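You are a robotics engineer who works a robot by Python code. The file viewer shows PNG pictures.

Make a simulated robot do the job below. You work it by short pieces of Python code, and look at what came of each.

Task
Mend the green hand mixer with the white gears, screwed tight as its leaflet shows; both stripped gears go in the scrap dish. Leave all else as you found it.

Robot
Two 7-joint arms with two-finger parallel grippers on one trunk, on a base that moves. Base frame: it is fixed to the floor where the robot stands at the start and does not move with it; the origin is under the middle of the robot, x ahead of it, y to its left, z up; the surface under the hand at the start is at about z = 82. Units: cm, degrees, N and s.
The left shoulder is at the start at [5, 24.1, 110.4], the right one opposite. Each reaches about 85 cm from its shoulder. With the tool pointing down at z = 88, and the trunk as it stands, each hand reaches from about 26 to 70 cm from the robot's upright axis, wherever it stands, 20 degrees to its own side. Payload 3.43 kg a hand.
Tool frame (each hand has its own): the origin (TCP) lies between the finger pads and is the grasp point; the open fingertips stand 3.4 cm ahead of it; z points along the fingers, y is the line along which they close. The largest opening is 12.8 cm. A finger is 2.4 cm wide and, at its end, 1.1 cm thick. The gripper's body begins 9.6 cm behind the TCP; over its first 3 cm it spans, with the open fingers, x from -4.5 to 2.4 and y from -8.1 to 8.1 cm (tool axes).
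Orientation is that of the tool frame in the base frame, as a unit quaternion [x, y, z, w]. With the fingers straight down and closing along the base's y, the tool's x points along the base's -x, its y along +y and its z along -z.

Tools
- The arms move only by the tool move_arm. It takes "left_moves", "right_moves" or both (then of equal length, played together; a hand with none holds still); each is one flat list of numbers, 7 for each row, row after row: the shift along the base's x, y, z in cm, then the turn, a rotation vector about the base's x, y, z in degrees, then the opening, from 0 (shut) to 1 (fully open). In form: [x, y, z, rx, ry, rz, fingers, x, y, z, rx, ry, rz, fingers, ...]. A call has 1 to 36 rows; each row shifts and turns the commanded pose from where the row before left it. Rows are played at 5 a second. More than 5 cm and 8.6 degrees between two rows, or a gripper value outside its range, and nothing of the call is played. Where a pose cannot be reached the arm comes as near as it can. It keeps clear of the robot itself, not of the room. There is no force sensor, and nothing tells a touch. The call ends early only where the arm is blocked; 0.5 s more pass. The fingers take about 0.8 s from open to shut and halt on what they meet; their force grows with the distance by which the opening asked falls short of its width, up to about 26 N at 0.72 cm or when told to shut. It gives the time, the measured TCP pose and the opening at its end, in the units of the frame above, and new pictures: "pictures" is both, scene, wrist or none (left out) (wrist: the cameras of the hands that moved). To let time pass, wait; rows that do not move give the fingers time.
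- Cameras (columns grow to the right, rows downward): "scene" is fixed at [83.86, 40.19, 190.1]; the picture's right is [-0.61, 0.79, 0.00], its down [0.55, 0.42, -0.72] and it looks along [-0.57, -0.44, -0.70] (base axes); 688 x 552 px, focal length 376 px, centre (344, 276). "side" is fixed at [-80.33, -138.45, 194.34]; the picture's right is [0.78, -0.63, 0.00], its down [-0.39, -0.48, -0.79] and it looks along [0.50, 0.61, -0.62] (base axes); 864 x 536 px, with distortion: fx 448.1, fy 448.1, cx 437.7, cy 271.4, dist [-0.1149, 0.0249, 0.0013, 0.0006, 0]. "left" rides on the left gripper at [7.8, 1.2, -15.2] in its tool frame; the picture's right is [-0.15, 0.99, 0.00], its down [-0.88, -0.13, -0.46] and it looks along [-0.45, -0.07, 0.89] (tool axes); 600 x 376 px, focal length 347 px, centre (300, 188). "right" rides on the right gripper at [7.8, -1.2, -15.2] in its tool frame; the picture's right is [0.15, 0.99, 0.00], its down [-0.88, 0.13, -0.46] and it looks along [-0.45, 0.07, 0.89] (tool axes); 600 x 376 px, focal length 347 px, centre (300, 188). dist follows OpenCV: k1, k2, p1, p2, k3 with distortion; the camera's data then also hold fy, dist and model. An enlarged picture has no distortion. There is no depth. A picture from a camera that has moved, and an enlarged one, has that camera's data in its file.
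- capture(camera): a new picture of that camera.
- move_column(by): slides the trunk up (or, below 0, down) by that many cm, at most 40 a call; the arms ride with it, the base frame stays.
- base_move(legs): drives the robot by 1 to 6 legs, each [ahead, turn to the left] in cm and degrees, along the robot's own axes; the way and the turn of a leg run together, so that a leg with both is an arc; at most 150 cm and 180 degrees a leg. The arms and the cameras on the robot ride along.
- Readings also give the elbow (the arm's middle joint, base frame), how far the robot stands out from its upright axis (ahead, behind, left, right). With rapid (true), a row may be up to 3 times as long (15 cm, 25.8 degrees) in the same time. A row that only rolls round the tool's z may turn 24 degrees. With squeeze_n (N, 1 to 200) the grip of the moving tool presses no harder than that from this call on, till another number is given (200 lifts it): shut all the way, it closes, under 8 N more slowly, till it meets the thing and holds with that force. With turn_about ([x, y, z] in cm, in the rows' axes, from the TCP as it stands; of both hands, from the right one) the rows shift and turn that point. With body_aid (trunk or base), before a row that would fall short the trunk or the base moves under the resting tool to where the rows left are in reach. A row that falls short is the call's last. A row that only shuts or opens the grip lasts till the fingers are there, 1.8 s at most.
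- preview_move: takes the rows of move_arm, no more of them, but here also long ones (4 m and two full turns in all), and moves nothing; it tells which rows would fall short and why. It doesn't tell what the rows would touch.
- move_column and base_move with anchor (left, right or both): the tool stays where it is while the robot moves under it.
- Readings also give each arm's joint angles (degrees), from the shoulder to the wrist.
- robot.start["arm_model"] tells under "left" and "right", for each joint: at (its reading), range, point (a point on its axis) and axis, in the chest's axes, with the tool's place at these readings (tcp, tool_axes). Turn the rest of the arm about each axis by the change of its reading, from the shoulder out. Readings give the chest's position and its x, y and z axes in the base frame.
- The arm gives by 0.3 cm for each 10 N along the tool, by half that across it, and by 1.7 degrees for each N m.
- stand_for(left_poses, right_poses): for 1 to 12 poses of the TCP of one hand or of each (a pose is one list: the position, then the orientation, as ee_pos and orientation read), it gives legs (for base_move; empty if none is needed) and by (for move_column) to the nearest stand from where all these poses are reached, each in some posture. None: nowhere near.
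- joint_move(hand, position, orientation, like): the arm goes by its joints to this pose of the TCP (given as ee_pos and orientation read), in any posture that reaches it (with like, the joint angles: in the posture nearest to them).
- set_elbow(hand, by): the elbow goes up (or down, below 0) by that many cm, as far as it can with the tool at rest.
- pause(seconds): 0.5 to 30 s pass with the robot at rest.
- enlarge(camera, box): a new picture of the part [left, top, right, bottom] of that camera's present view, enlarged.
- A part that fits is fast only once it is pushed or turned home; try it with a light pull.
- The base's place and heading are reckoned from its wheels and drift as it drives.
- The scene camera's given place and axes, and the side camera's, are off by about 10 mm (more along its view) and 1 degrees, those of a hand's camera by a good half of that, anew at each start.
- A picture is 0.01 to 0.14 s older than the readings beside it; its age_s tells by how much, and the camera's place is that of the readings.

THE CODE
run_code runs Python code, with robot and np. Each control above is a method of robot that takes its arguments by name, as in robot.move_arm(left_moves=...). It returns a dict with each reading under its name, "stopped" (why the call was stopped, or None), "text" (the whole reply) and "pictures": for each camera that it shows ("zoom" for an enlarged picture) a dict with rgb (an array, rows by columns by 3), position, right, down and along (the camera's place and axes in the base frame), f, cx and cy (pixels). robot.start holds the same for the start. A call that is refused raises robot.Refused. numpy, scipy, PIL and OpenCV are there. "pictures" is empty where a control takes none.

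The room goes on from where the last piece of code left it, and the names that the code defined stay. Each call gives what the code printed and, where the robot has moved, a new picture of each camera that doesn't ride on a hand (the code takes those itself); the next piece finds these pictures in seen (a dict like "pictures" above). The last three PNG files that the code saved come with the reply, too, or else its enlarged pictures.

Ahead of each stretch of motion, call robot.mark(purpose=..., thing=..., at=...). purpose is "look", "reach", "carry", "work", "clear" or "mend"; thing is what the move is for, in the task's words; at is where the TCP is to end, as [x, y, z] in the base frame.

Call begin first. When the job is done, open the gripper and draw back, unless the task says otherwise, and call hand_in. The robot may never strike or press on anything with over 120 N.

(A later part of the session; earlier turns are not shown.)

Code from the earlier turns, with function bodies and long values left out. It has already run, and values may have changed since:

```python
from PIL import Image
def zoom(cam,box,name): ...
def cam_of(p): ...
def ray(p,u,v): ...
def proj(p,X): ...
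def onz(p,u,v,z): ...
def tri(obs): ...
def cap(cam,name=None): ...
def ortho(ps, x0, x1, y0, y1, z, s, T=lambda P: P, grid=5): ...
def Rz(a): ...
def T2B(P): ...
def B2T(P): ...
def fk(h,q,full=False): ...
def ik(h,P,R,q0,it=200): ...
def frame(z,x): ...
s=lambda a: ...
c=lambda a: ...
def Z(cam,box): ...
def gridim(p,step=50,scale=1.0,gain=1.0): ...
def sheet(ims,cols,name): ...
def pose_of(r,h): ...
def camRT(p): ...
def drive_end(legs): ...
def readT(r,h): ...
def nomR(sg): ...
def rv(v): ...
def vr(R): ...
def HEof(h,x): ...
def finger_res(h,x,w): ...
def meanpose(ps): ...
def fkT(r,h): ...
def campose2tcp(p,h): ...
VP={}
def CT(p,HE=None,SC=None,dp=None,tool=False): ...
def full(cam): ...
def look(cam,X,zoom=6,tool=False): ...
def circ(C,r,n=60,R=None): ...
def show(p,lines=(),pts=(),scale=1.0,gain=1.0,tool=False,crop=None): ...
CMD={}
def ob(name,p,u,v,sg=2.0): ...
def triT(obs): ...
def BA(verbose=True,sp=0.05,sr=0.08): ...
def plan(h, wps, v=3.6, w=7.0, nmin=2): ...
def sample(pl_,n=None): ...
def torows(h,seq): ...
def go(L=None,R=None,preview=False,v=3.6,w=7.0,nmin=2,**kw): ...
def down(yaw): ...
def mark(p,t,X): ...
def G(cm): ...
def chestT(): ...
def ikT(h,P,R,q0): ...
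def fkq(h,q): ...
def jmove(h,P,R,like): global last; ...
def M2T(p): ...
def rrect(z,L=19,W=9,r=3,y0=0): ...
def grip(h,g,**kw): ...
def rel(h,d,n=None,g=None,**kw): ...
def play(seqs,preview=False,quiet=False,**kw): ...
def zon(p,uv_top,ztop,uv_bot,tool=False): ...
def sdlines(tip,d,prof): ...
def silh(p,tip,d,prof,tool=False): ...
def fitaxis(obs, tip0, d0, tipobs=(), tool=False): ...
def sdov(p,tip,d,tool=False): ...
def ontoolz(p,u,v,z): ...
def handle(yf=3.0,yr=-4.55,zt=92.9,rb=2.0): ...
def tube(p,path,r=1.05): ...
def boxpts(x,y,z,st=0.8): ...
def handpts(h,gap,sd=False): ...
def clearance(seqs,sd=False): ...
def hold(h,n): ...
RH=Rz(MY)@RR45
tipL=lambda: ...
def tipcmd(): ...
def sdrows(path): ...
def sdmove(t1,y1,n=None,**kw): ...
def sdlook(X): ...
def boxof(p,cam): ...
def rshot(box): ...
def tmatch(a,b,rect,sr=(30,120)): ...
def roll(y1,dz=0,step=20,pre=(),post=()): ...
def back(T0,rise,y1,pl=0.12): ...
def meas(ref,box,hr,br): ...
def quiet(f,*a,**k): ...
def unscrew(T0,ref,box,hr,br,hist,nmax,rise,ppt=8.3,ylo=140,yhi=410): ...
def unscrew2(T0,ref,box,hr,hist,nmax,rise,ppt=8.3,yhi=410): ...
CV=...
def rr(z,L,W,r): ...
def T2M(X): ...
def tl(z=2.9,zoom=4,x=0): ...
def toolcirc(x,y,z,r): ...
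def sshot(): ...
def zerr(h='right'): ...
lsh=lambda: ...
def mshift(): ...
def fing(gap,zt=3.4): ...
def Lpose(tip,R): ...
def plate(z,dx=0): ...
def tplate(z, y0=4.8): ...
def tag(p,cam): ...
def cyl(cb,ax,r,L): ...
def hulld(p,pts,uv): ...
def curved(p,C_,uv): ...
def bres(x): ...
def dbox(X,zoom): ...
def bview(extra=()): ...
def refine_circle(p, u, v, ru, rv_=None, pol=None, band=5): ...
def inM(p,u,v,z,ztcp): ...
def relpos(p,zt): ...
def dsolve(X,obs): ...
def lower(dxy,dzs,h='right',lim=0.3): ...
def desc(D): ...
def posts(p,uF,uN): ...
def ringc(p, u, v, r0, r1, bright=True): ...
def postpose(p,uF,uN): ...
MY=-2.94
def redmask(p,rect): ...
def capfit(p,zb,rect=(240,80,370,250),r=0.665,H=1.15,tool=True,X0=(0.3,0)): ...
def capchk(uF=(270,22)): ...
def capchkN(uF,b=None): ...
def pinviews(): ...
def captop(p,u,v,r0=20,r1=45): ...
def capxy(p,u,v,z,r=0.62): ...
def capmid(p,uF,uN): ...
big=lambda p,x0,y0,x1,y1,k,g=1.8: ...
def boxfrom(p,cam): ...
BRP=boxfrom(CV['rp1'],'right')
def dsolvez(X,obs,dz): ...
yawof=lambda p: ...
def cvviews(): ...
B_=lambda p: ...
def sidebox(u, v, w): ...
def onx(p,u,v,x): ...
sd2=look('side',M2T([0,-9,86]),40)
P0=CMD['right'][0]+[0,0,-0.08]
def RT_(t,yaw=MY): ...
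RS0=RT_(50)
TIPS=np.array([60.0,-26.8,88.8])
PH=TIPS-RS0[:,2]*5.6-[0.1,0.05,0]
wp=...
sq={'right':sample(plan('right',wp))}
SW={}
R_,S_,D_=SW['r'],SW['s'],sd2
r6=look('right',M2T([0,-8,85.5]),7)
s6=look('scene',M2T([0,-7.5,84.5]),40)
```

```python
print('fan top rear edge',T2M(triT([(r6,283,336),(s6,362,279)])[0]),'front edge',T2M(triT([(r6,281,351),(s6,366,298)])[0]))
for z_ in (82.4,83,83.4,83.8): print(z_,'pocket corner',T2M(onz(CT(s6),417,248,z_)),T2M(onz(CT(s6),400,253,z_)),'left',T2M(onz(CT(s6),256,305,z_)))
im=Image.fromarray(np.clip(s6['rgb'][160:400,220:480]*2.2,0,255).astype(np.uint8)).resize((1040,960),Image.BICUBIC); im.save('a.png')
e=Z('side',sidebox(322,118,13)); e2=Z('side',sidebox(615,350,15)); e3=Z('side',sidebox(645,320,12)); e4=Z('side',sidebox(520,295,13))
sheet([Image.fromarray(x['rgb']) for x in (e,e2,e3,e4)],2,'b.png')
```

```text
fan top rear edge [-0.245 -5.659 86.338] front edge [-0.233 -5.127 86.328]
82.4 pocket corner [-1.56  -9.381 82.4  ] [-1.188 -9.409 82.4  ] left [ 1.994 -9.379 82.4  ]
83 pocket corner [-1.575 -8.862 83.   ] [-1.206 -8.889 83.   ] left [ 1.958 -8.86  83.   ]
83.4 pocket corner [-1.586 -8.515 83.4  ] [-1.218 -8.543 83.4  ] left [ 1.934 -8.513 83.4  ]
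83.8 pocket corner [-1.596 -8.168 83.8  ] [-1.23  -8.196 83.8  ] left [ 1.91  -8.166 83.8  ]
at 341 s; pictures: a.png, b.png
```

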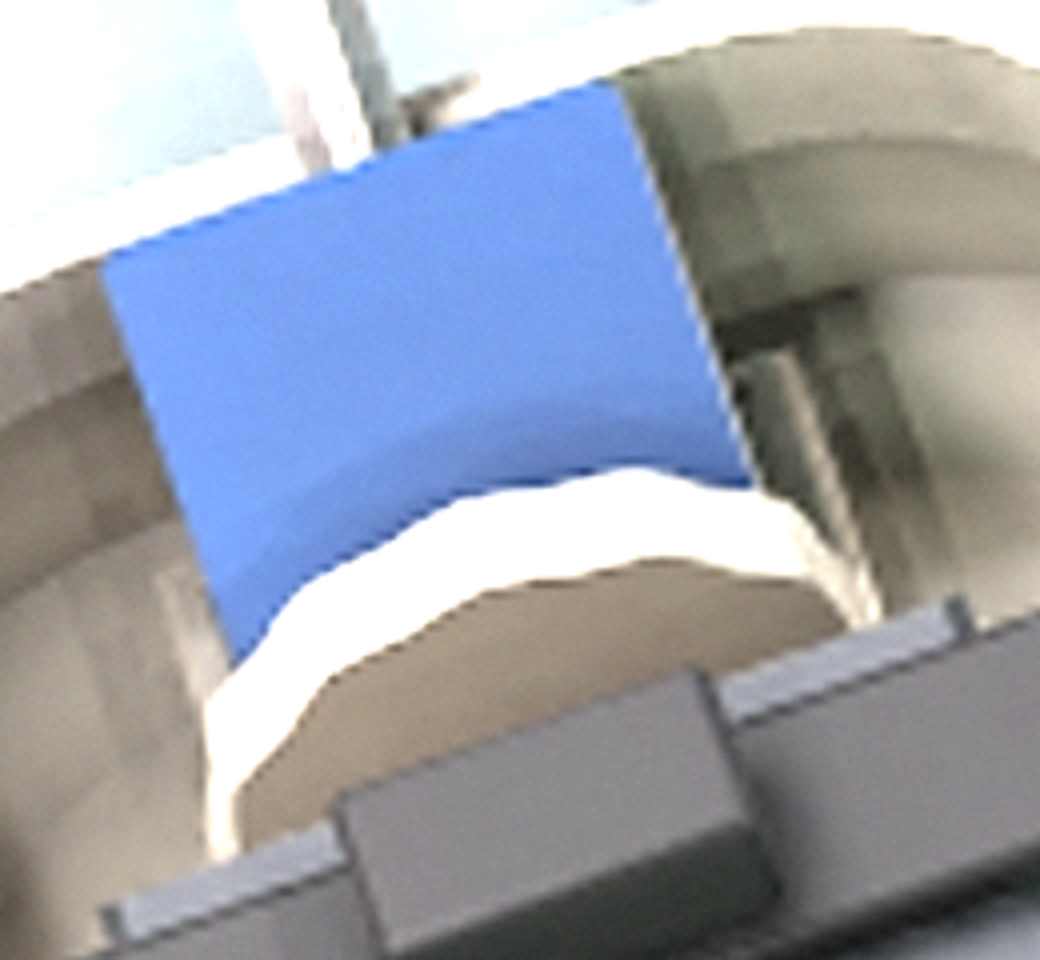

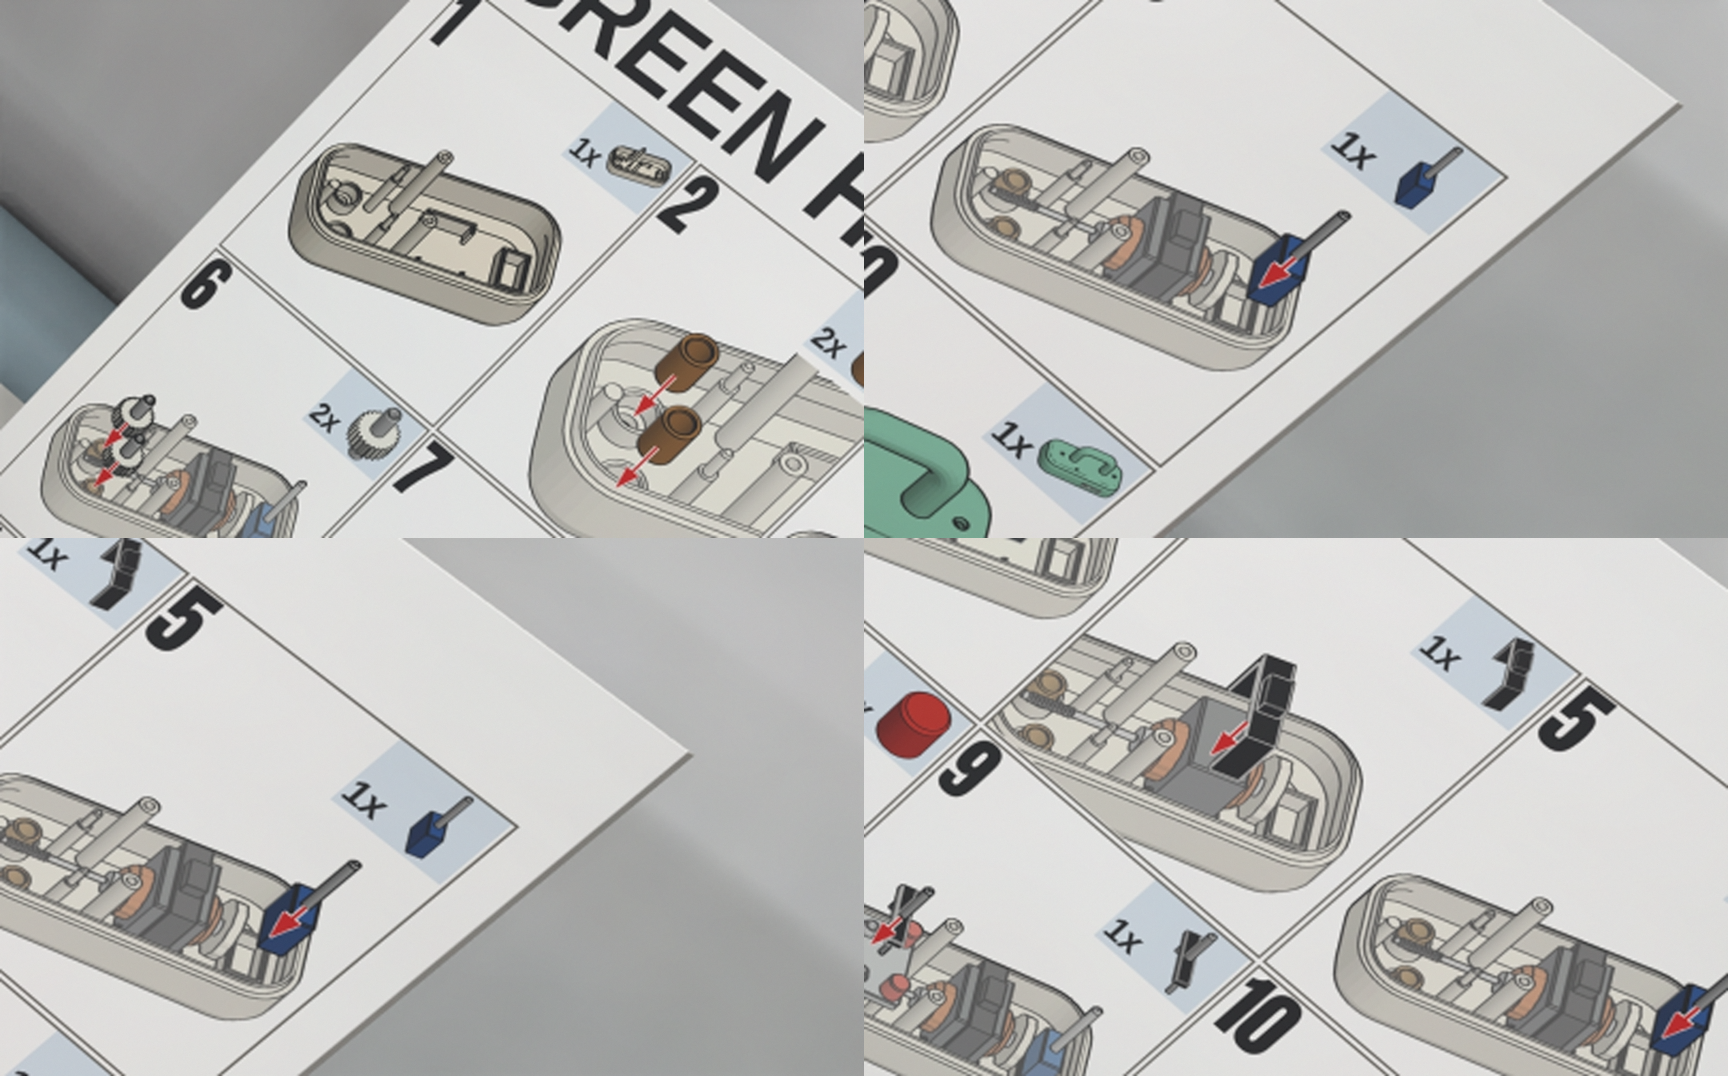

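```python
RS1=RT_(52.5); TIPS=np.array([60.05,-27.005,88.68]); Pv=VP[('right',R_['stop'])][0]; er=Pv-CMD['right'][0]; print(er)
PG=TIPS-RS1[:,2]*0.3-np.array([0.08,0.08,0.04])
mark('mend','switch',PG)
go(R=[(PG-RS1[:,2]*3.2,RS1,G(2.4),1.5),(PG,RS1,G(2.2),1.1)])
a=tl(1.5,4); s_=look('scene',M2T([0,-9,86]),24)
Xt=lambda z_:[[0,0,z_],[0,0,z_+0.01]]
sheet([show(a,lines=[[[0,0,0.3],[0,0,4.95]]],gain=1.3,tool=True),show(s_)],2,'a.png')
```

```text
[-0.011  0.115 -0.039]
right n 5 t 342.5 pos [ 60.145 -27.191  88.8  ] err [ 0.188  0.132 -0.023] [ 0.004 -0.038  0.111] gap 2.2 q [63, 72, -87, 125, 114, -38, -60]
at 343 s; pictures: scene, side, a.png
```

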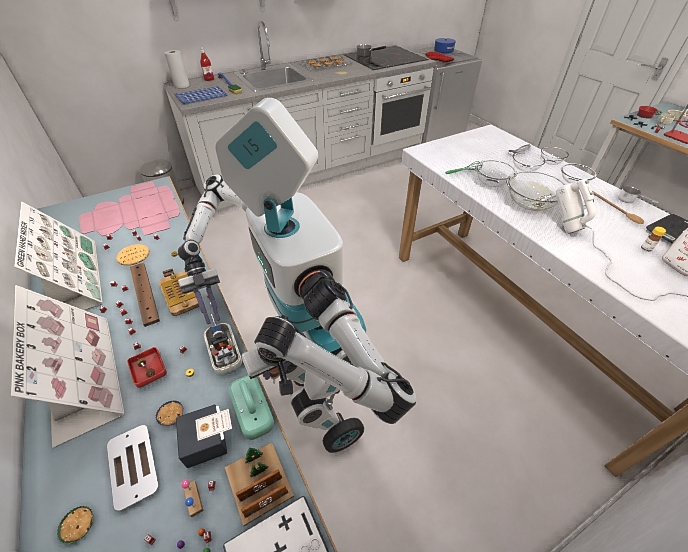

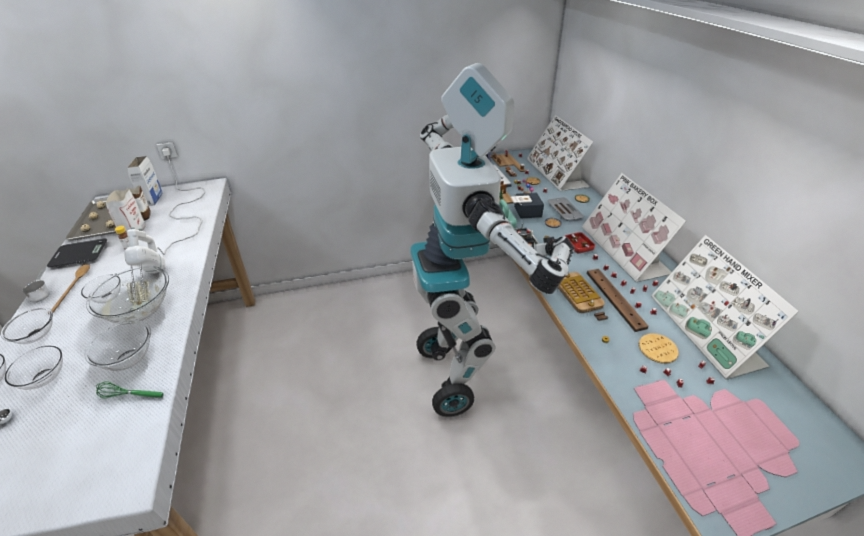

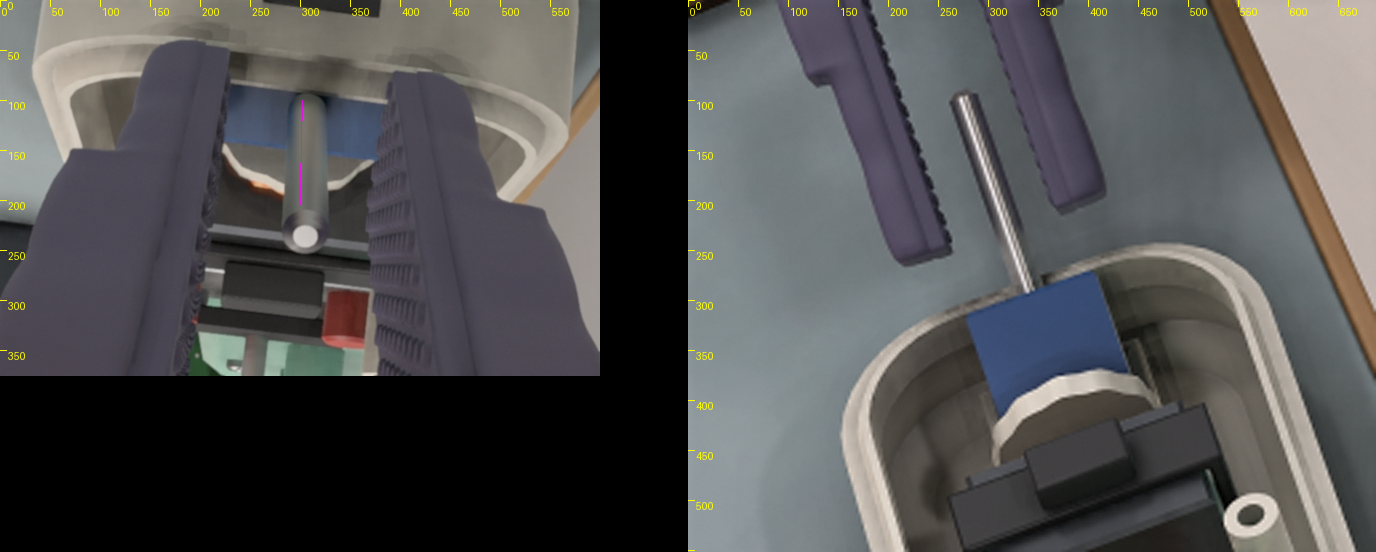

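```python
P=CMD['right'][0]+[-0.08,0,0]
play({'right':[(P,RS1,G(1.5)),(P,RS1,G(1.0))]},quiet=True)
r=grip('right',0); BSW=boxof(a,'right'); SW['g']=rshot(BSW)
CT_=np.array([0,0,6.57]); C0=P+RS1@CT_
ths=np.array([52.5,50,46,41,35,28,21,14,8,3,0]); dy=np.interp(ths[::-1],[0,20,35,44,52.5],[-0.12,-0.03,0.05,0.05,0])[::-1]; dz=np.interp(ths[::-1],[0,20,35,44,52.5],[0.65,0.55,0.25,0.1,0])[::-1]
sq={'right':[(C0+np.array([0,y_,z_])@Rz(MY).T-RT_(t)@CT_,RT_(t),0) for t,y_,z_ in list(zip(ths,dy,dz))[1:]]}
mark('mend','switch',sq['right'][-1][0])
r=play(sq)
a=rshot(BSW); a2=tl(6.5,5); s_=look('scene',M2T([0,-7.5,86]),24); d_=look('side',M2T([0,-7.5,86]),40)
sheet([show(a,gain=1.3),show(a2,gain=1.4),show(s_,gain=1.2),show(d_,gain=1.2)],2,'a.png')
```

```text
right n 1 t 344.8 pos [ 59.983 -27.121  88.92 ] err [0.105 0.201 0.097] [-0.025 -0.08   0.198] gap 0.46 q [63, 72, -87, 125, 114, -38, -59]
right n 10 t 347.4 pos [ 60.196 -22.162  92.06 ] err [0.057 0.075 0.017] [-0.194 -0.284  0.127] gap 0.46 q [92, 26, -93, 120, 90, -88, 5]
at 347 s; pictures: scene, side, a.png
```

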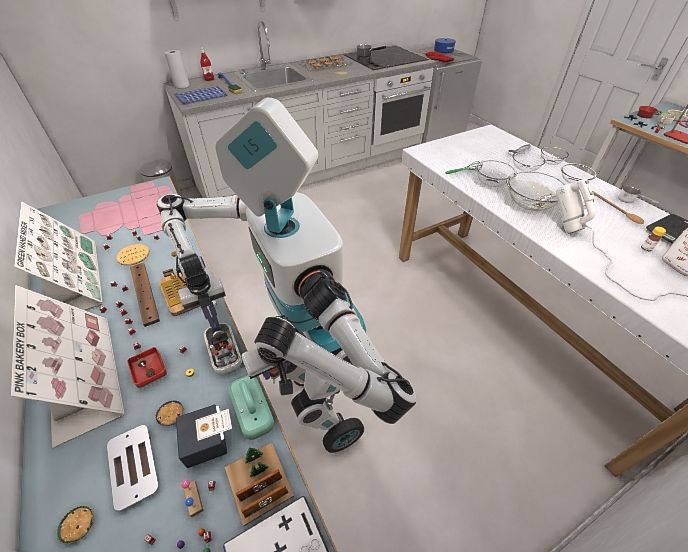

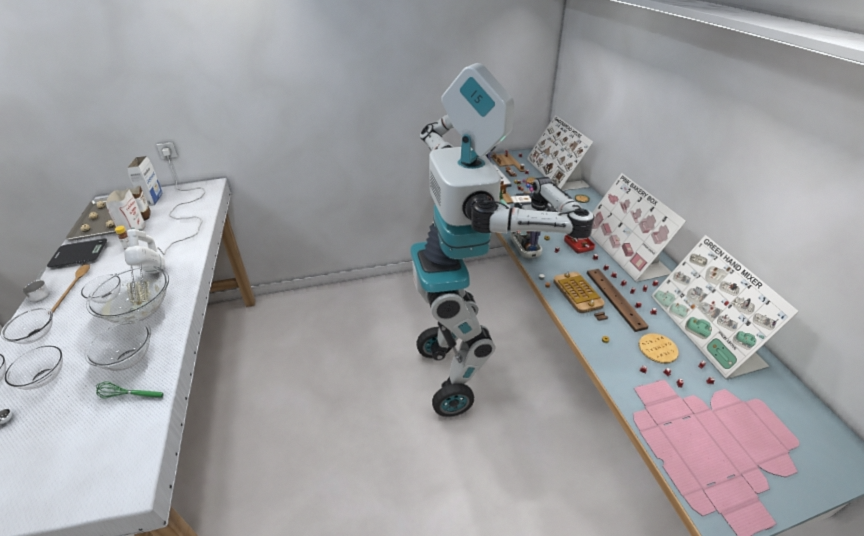

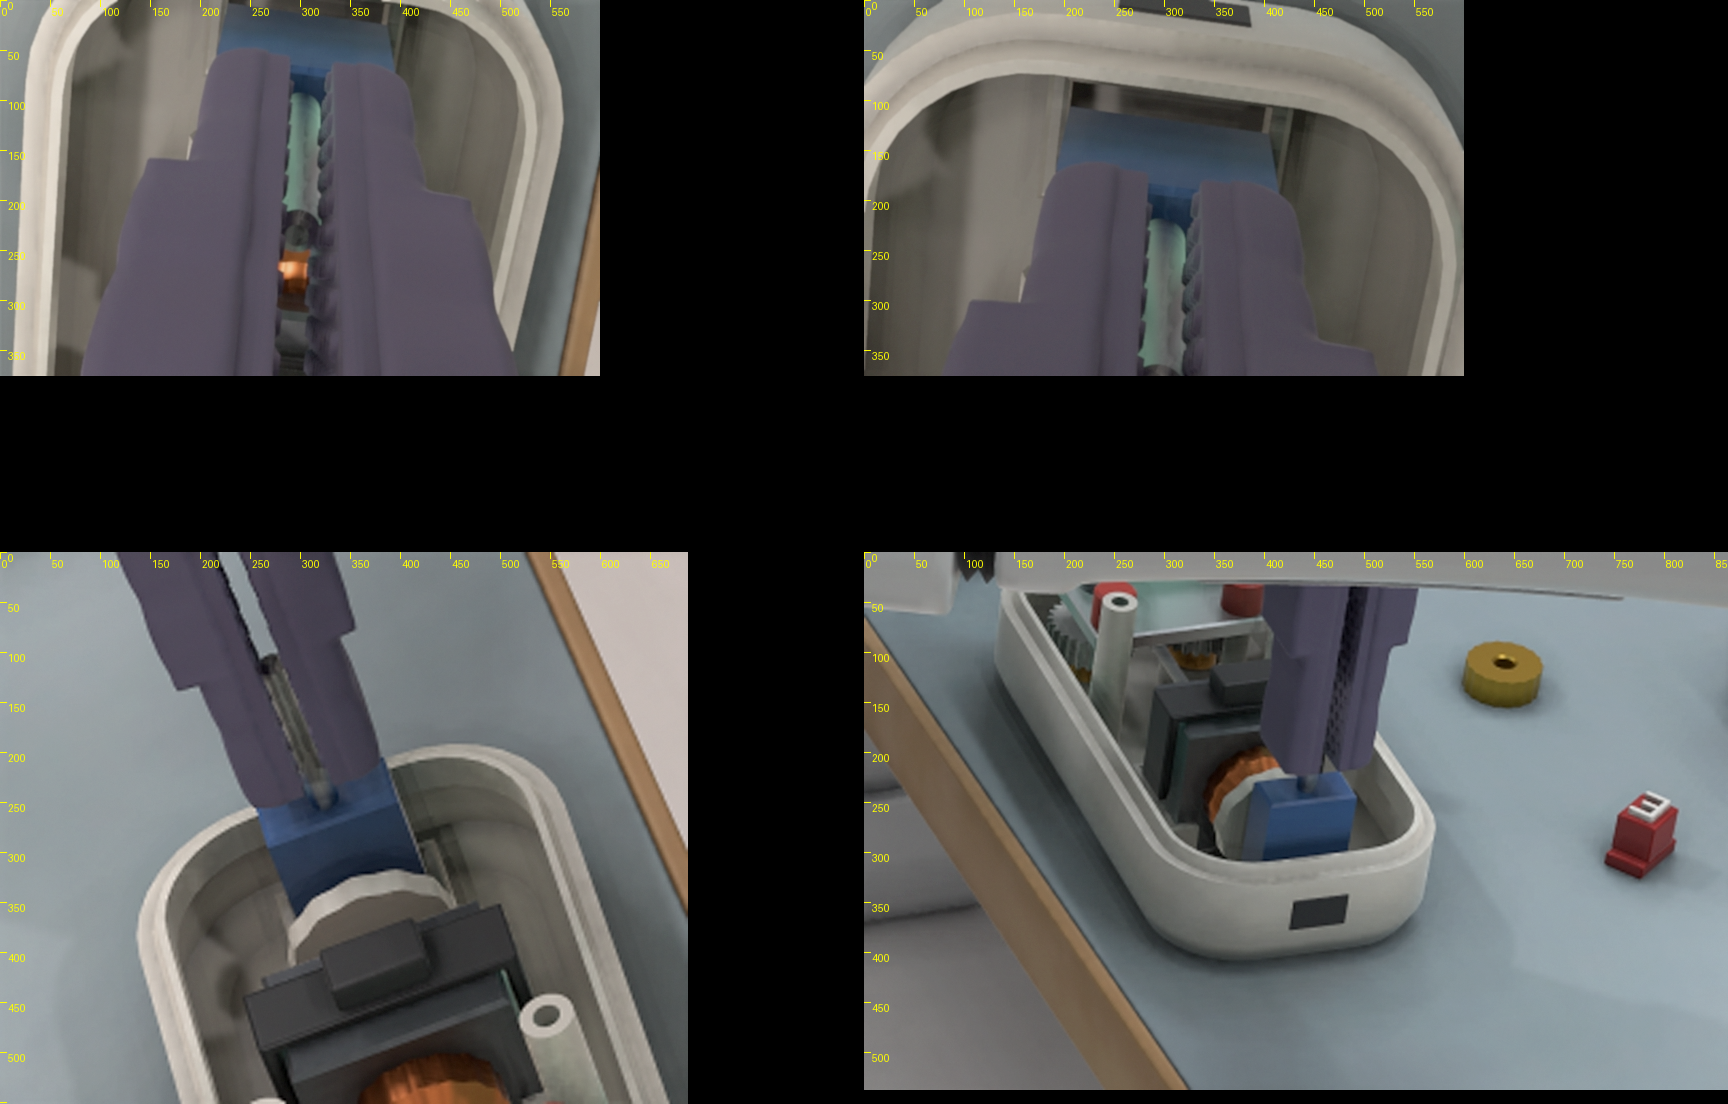

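```python
rz=look('right',[0.9,0,8.2],8,tool=True); BSZ=boxof(rz,'right'); s6=look('scene',M2T([0,-7.5,85.5]),40)
def boxlines(C,R,w=2.75,t=1.35,h=3.24):
    v=lambda i,j,k:C+R@np.array([i*t/2,j*w/2,k*h/2]); L=[]
    for k in(-1,1): L.append([v(-1,-1,k),v(-1,1,k),v(1,1,k),v(1,-1,k),v(-1,-1,k)])
    for i in(-1,1):
        for j in(-1,1): L.append([v(i,j,-1),v(i,j,1)])
    return L
show(rz,gain=2.0,scale=2,tool=True,lines=boxlines(CT_,np.eye(3))).save('a.png')
show(rz,gain=2.3,scale=2).save('b.png')
Pv,Rv=VP[('right',rz['stop'])]
sheet([show(s6,gain=1.5,lines=boxlines(Pv+Rv@CT_,Rv)),show(d_,gain=1.3,lines=boxlines(Pv+Rv@CT_,Rv))],2,'c.png')
print(T2M(Pv))
```

```text
[ 0.001 -7.47  92.027]
at 347 s; pictures: a.png, b.png, c.png
```

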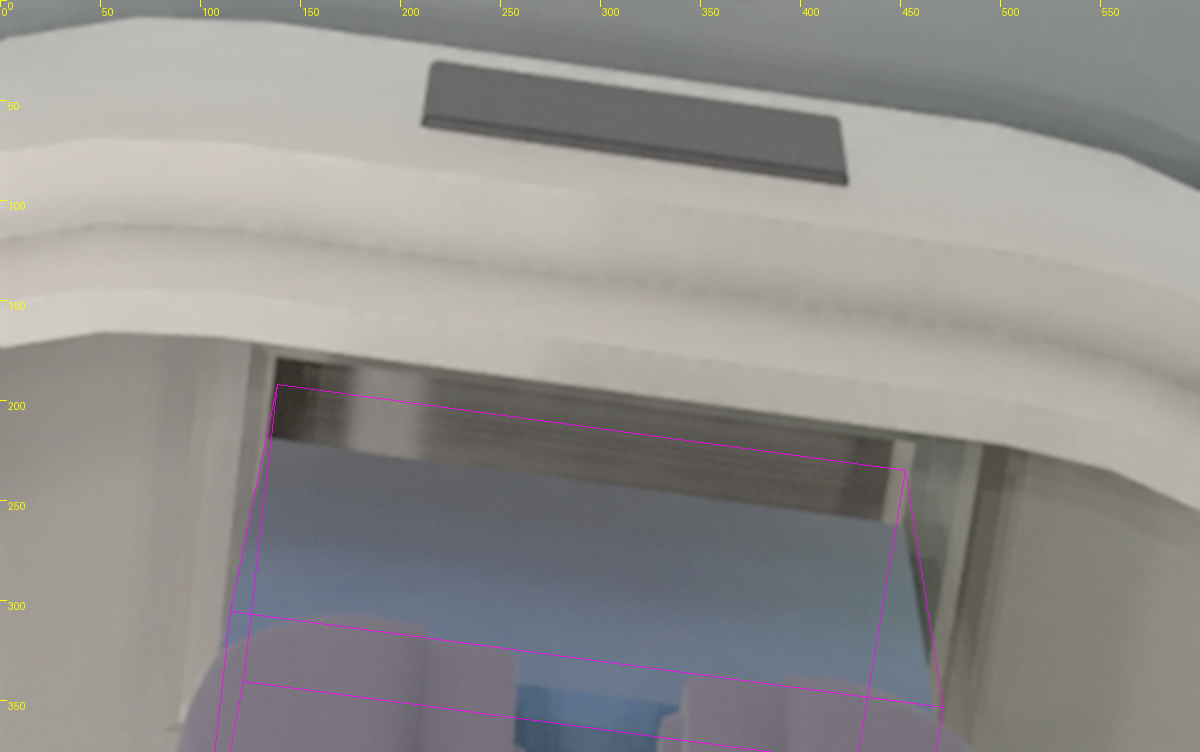

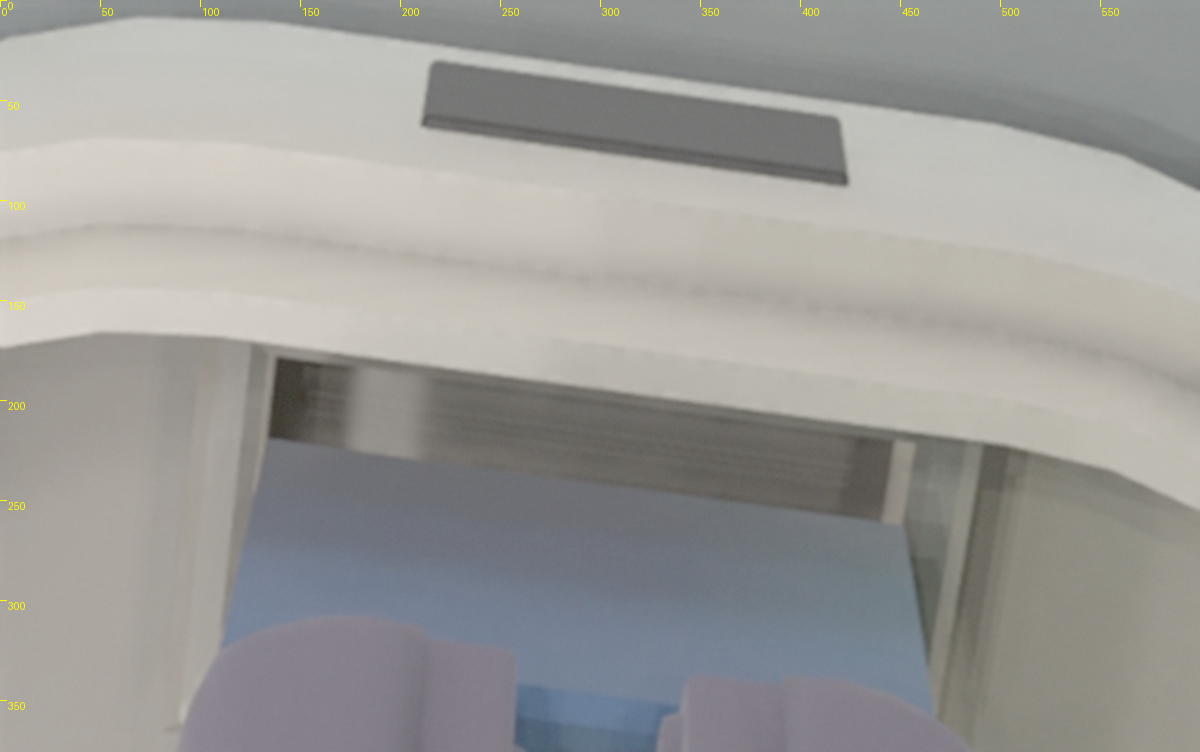

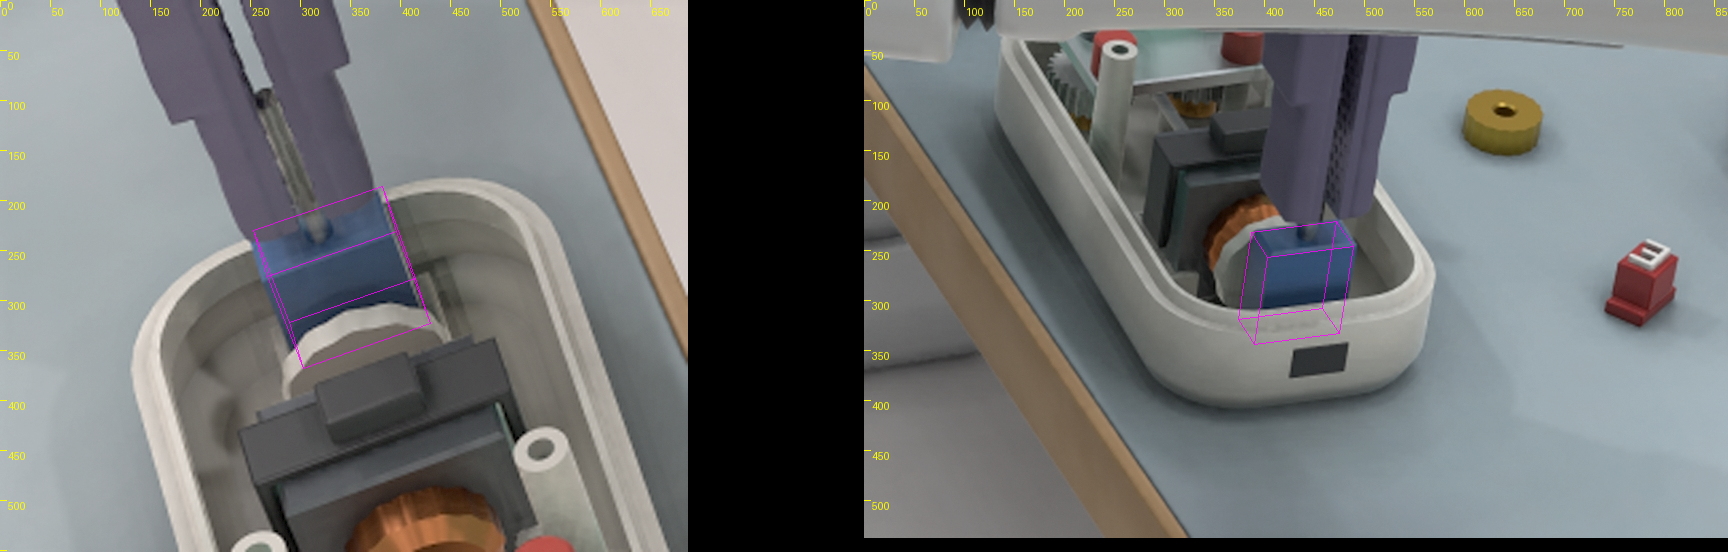

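```python
for z_ in (7.8,8.0,8.2,8.4): A_,B_=ontoolz(rz,134,219,z_),ontoolz(rz,451,262,z_); print('box foot',z_,A_,B_,np.linalg.norm(A_-B_))
for z_ in (8.4,8.7,9.0): print('rim',z_,'L in',ontoolz(rz,138,179,z_),'L out',ontoolz(rz,125,179,z_),'R in',ontoolz(rz,482,226,z_),'R out',ontoolz(rz,490,226,z_))
for z_ in (9.4,9.6,9.8): print('floor',z_,ontoolz(rz,457,224,z_))
print('top rear edge',ontoolz(rz,300,348,4.95))
print('lip',[ontoolz(rz,300,194,z_) for z_ in (6.03,6.33)])
d2=look('side',M2T([0,-7.5,86.5]),40)
im=Image.fromarray(np.clip(d2['rgb'][190:350,350:530]*1.8,0,255).astype(np.uint8)).resize((1080,960),Image.BICUBIC); im.save('a.png')
im=Image.fromarray(np.clip(s6['rgb'][170:400,230:470]*1.8,0,255).astype(np.uint8)).resize((960,920),Image.BICUBIC); im.save('b.png')
```

```text
box foot 7.8 [ 0.545 -1.379  7.8  ] [0.549 1.363 7.8  ] 2.7419668766261776
box foot 8.0 [ 0.488 -1.384  8.   ] [0.491 1.381 8.   ] 2.7655074447259422
box foot 8.2 [ 0.43  -1.389  8.2  ] [0.434 1.4   8.2  ] 2.789048012825707
box foot 8.4 [ 0.373 -1.394  8.4  ] [0.377 1.418 8.4  ] 2.812588580925472
rim 8.4 L in [ 0.73  -1.399  8.4  ] L out [ 0.714 -1.511  8.4  ] R in [0.734 1.636 8.4  ] R out [0.744 1.705 8.4  ]
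rim 8.7 L in [ 0.648 -1.406  8.7  ] L out [ 0.633 -1.52   8.7  ] R in [0.653 1.666 8.7  ] R out [0.662 1.736 8.7  ]
rim 9.0 L in [ 0.567 -1.414  9.   ] L out [ 0.551 -1.529  9.   ] R in [0.571 1.696 9.   ] R out [0.581 1.768 9.   ]
floor 9.4 [0.449 1.508 9.4  ]
floor 9.6 [0.394 1.526 9.6  ]
floor 9.8 [0.34  1.545 9.8  ]
top rear edge [0.539 0.062 4.95 ]
lip [array([ 1.433, -0.064,  6.03 ]), array([ 1.353, -0.054,  6.33 ])]
at 347 s; pictures: a.png, b.png
```

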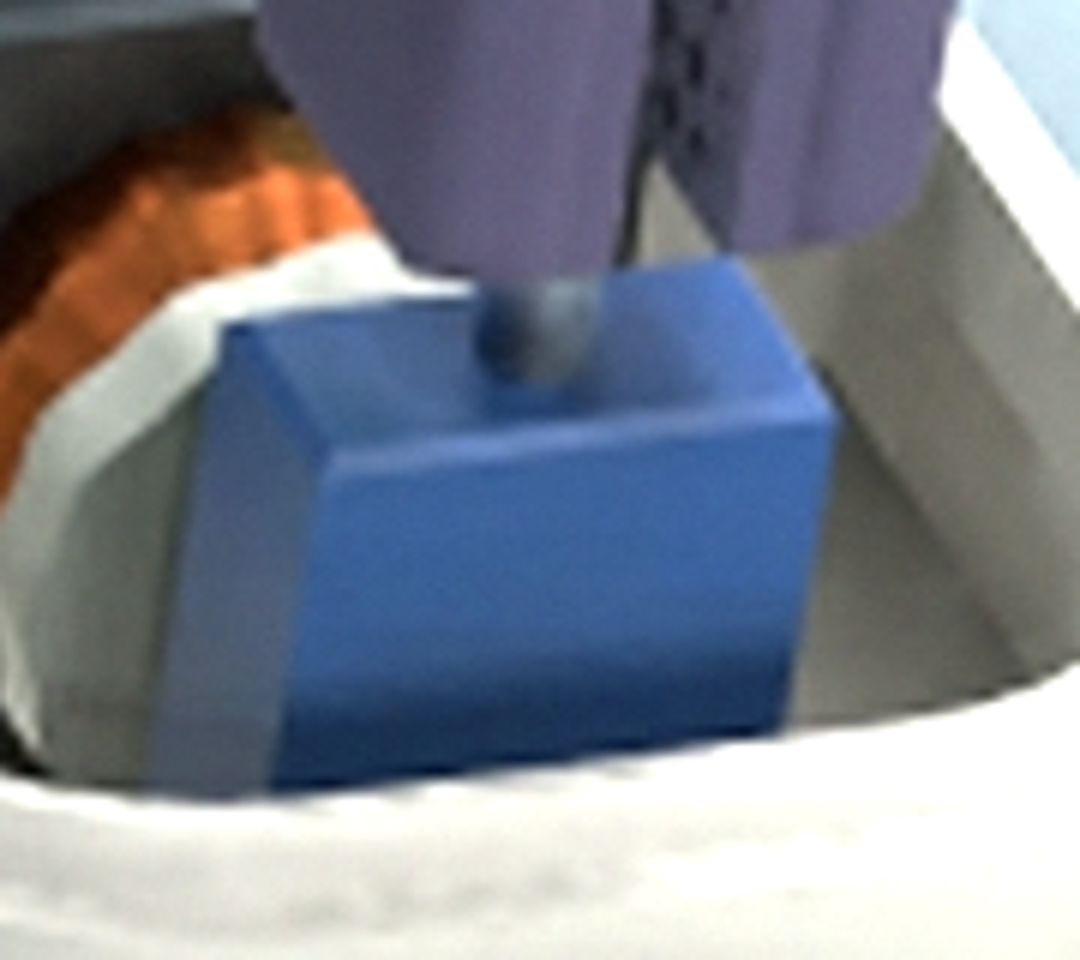

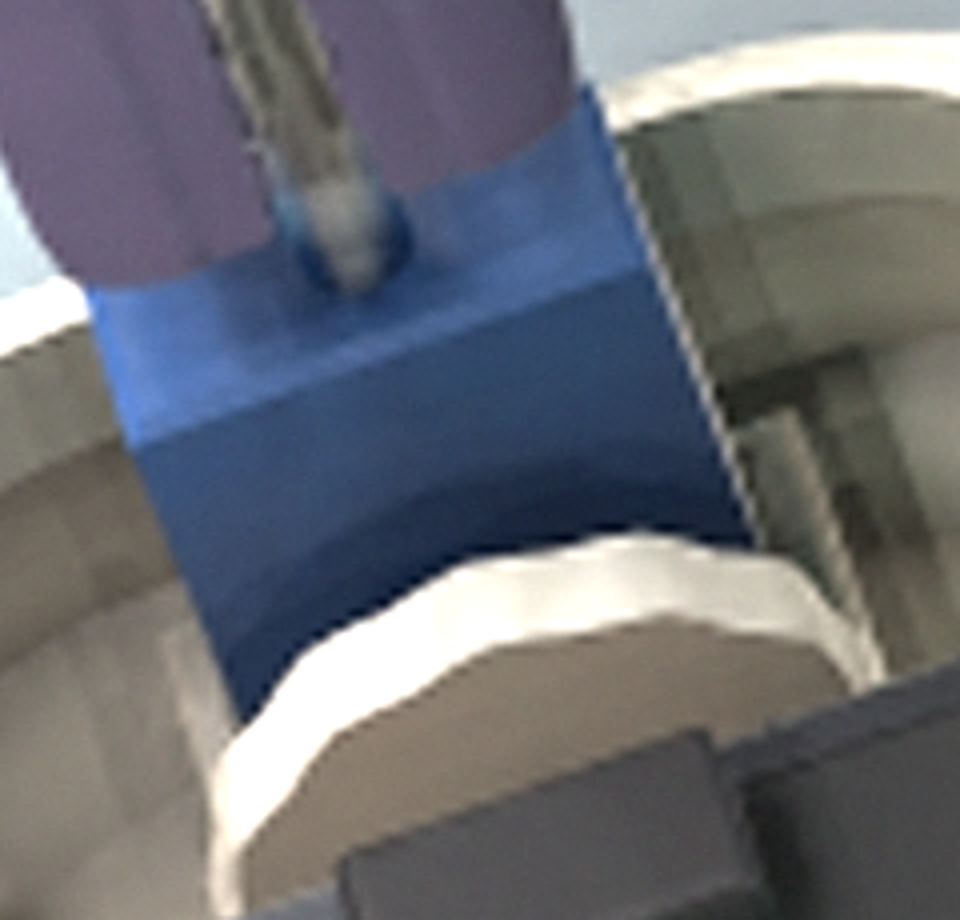

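```python
mark('mend','switch',CMD['right'][0]-[0,0,1.4])
ok=lower((-0.055,-0.03),[0.55,0.45],lim=0.25)
rz=rshot(BSZ); d2=look('side',M2T([0,-7.5,86.5]),40); a=rshot(BSW)
sheet([show(rz,gain=2.2),show(a,gain=1.4),show(d2,gain=1.3)],2,'a.png')
```

```text
z 91.49 zerr 0.05
z 91.04 zerr 0.52
at 349 s; pictures: scene, side, a.png
```

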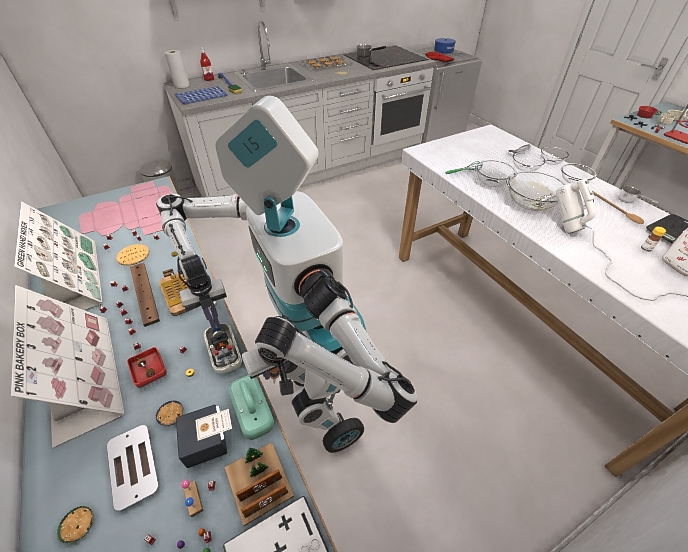

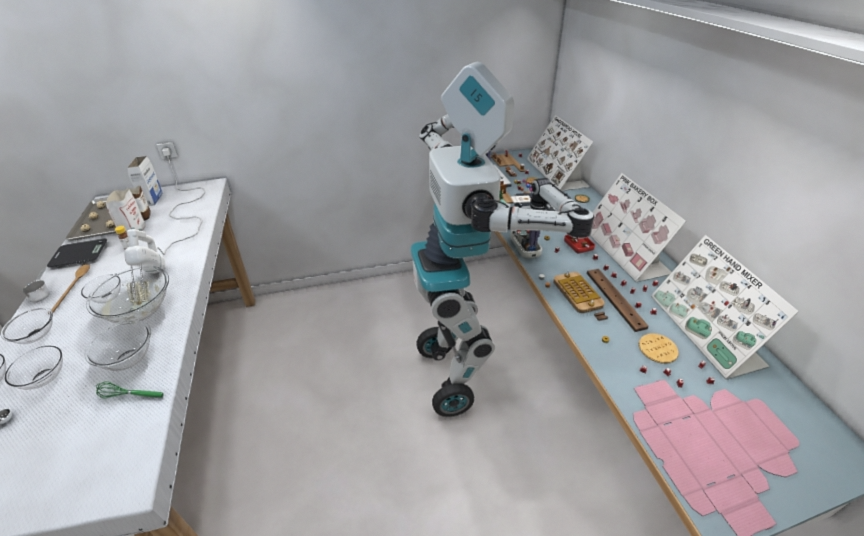

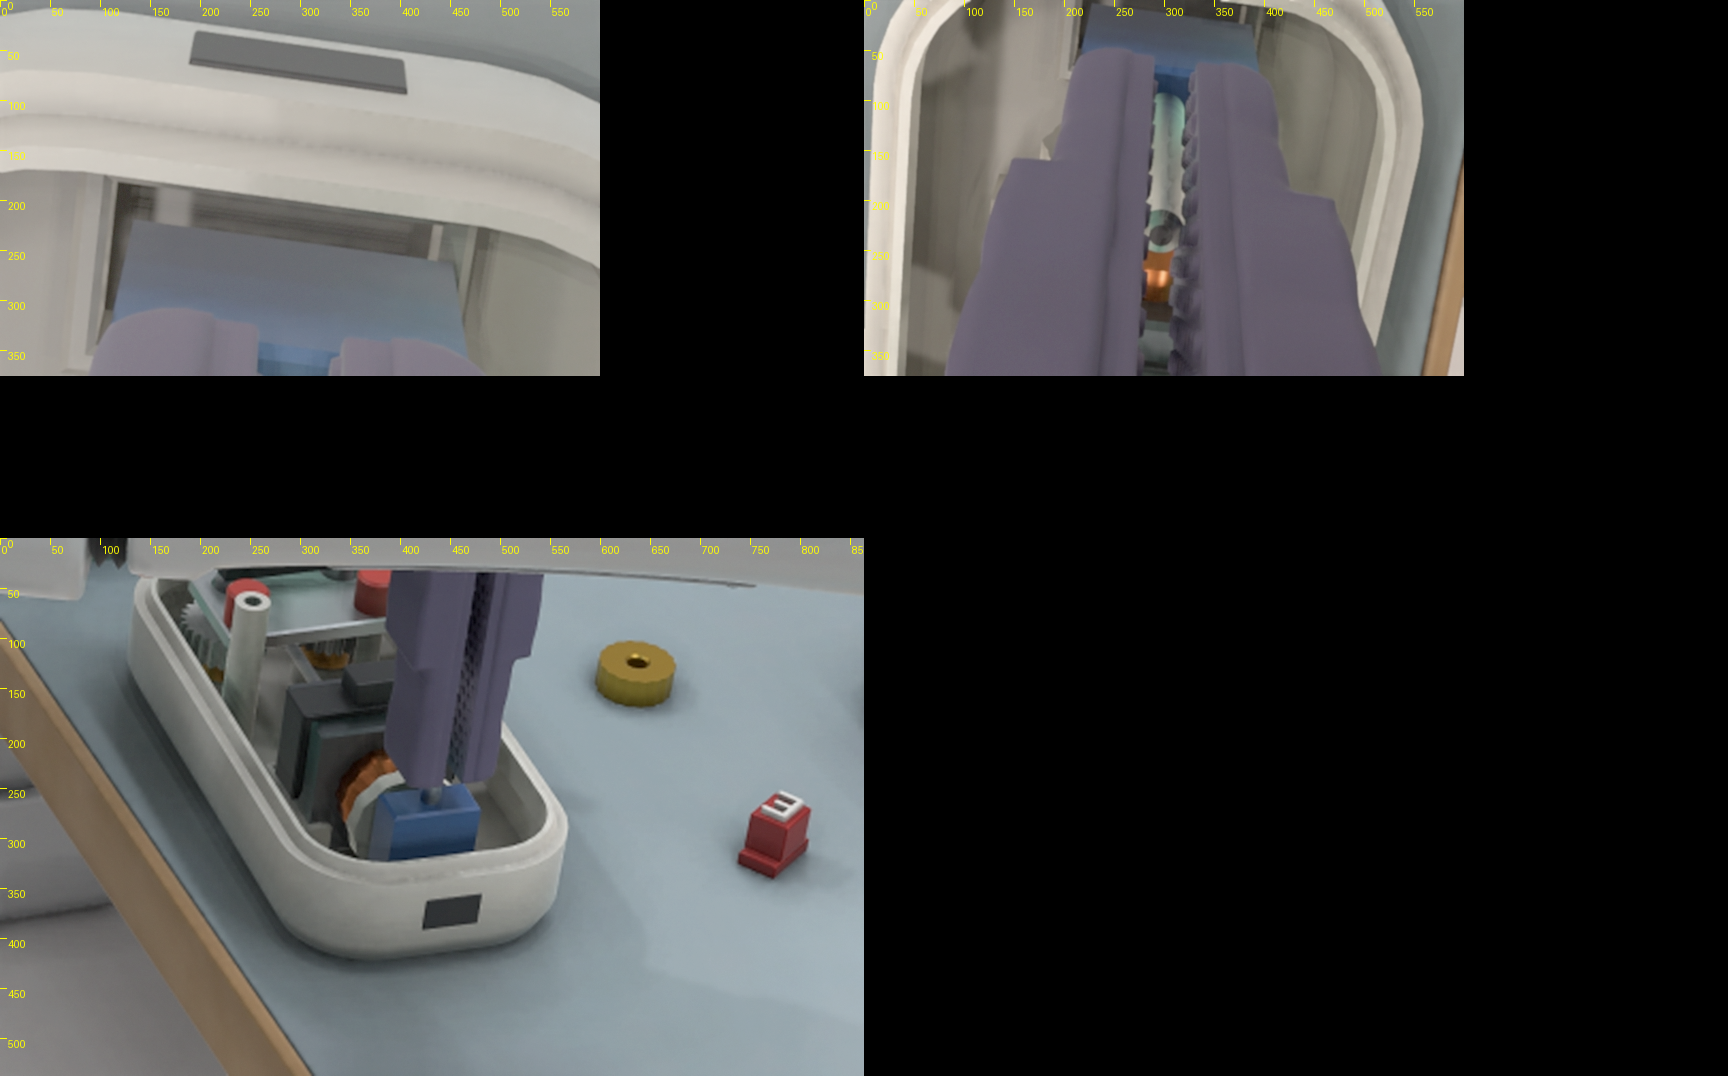

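```python
show(rz,gain=2.6,scale=2).save('a.png')
for z_ in (7.8,8.0,8.2):
    print(z_,'foot',ontoolz(rz,133,220,z_),ontoolz(rz,453,262,z_),'L in',ontoolz(rz,117,184,z_),'L out',ontoolz(rz,104,184,z_),'R in',ontoolz(rz,465,232,z_),'R out',ontoolz(rz,475,232,z_),'front L outer corner',ontoolz(rz,86,354,z_))
print(T2M(VP[('right',rz['stop'])][0]), vr(VP[('right',rz['stop'])][1]@CMD['right'][1].T))
r2=look('right',[0,-1.5,8.0],12,tool=True); s6=look('scene',M2T([0,-7.5,85.5]),40)
sheet([show(r2,gain=2.3),show(s6,gain=1.7)],2,'b.png')
```

```text
7.8 foot [ 0.535 -1.387  7.8  ] [0.551 1.38  7.8  ] L in [ 0.826 -1.555  7.8  ] L out [ 0.811 -1.664  7.8  ] R in [0.826 1.439 7.8  ] R out [0.837 1.524 7.8  ] front L outer corner [-0.707 -1.663  7.8  ]
8.0 foot [ 0.478 -1.392  8.   ] [0.494 1.399 8.   ] L in [ 0.771 -1.562  8.   ] L out [ 0.756 -1.672  8.   ] R in [0.771 1.458 8.   ] R out [0.783 1.544 8.   ] front L outer corner [-0.775 -1.67   8.   ]
8.2 foot [ 0.42  -1.397  8.2  ] [0.436 1.417 8.2  ] L in [ 0.716 -1.568  8.2  ] L out [ 0.7   -1.679  8.2  ] R in [0.716 1.477 8.2  ] R out [0.728 1.564 8.2  ] front L outer corner [-0.844 -1.678  8.2  ]
[-0.168 -7.426 91.522] [-0.043 -0.127  0.004]
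at 349 s; pictures: a.png, b.png
```

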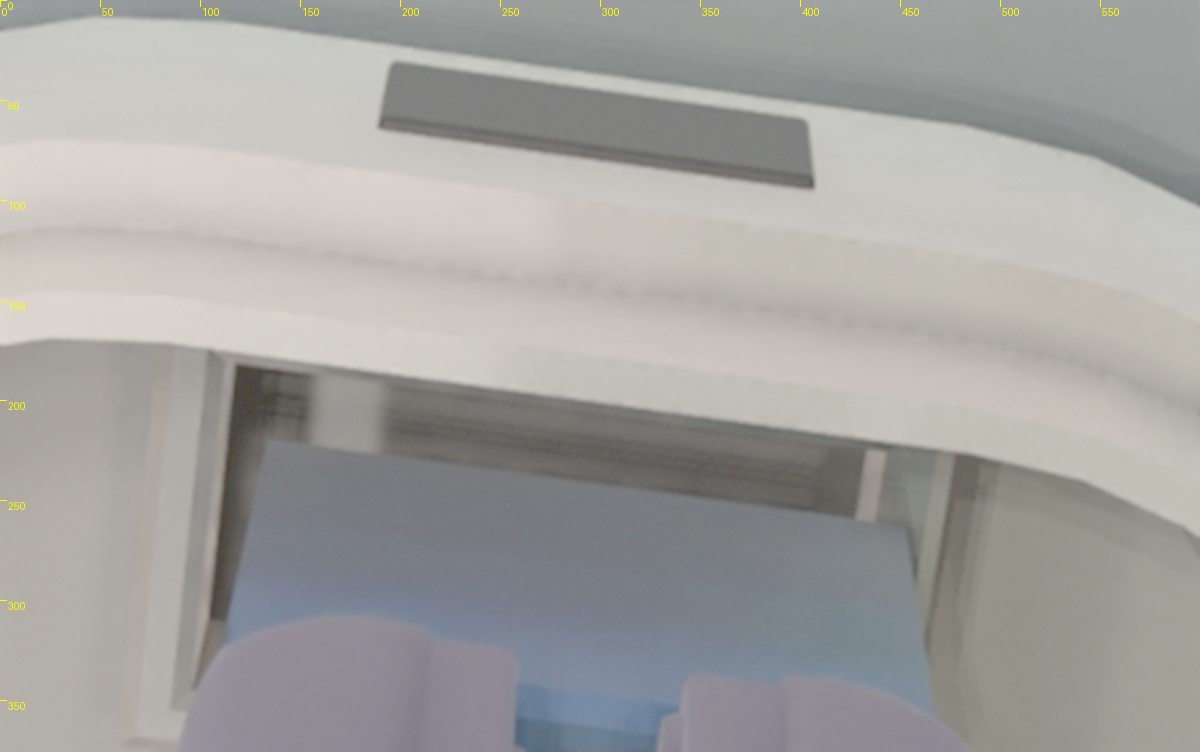

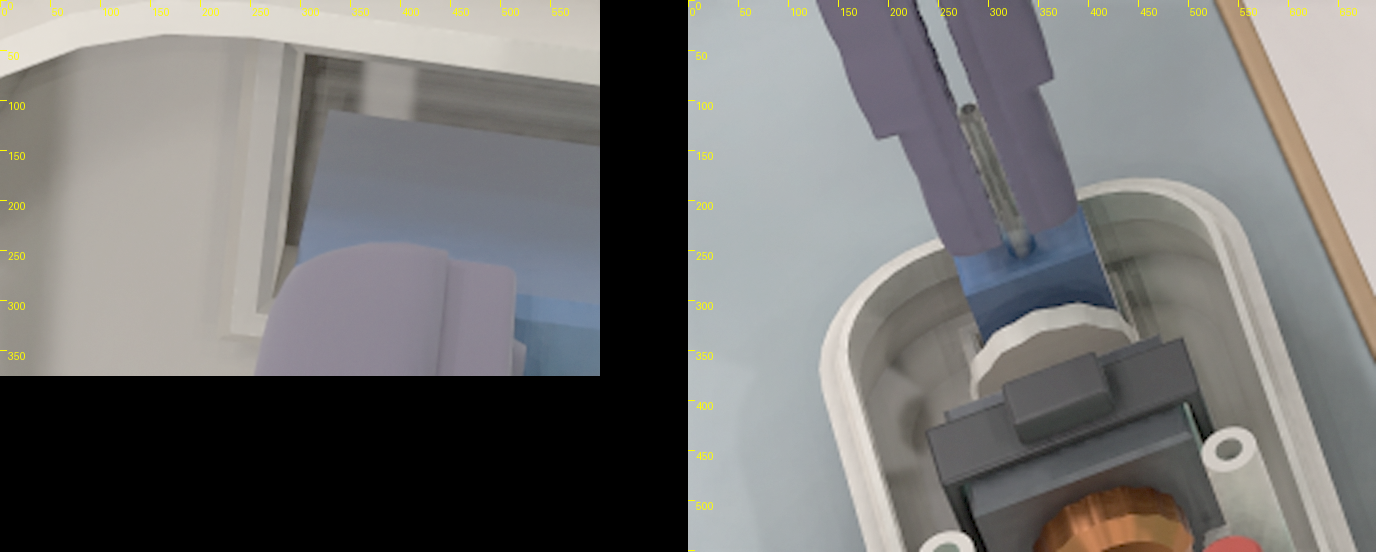

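```python
P=CMD['right'][0]; R=CMD['right'][1]
play({'right':[(P+[0,0,0.3],R,0),(P+[0,0,0.58],R,0),(P+[0.03,-0.14,0.58],R,0)]})
rz=rshot(BSZ); show(rz,gain=2.6,scale=2).save('a.png'); print(T2M(VP[('right',rz['stop'])][0]))
```

```text
right n 3 t 350.5 pos [ 60.165 -22.165  91.78 ] err [0.051 0.242 0.157] [-0.035 -0.254  0.067] gap 0.46 q [92, 27, -94, 121, 89, -87, 5]
[-0.044 -7.523 91.684]
at 351 s; pictures: scene, side, a.png
```

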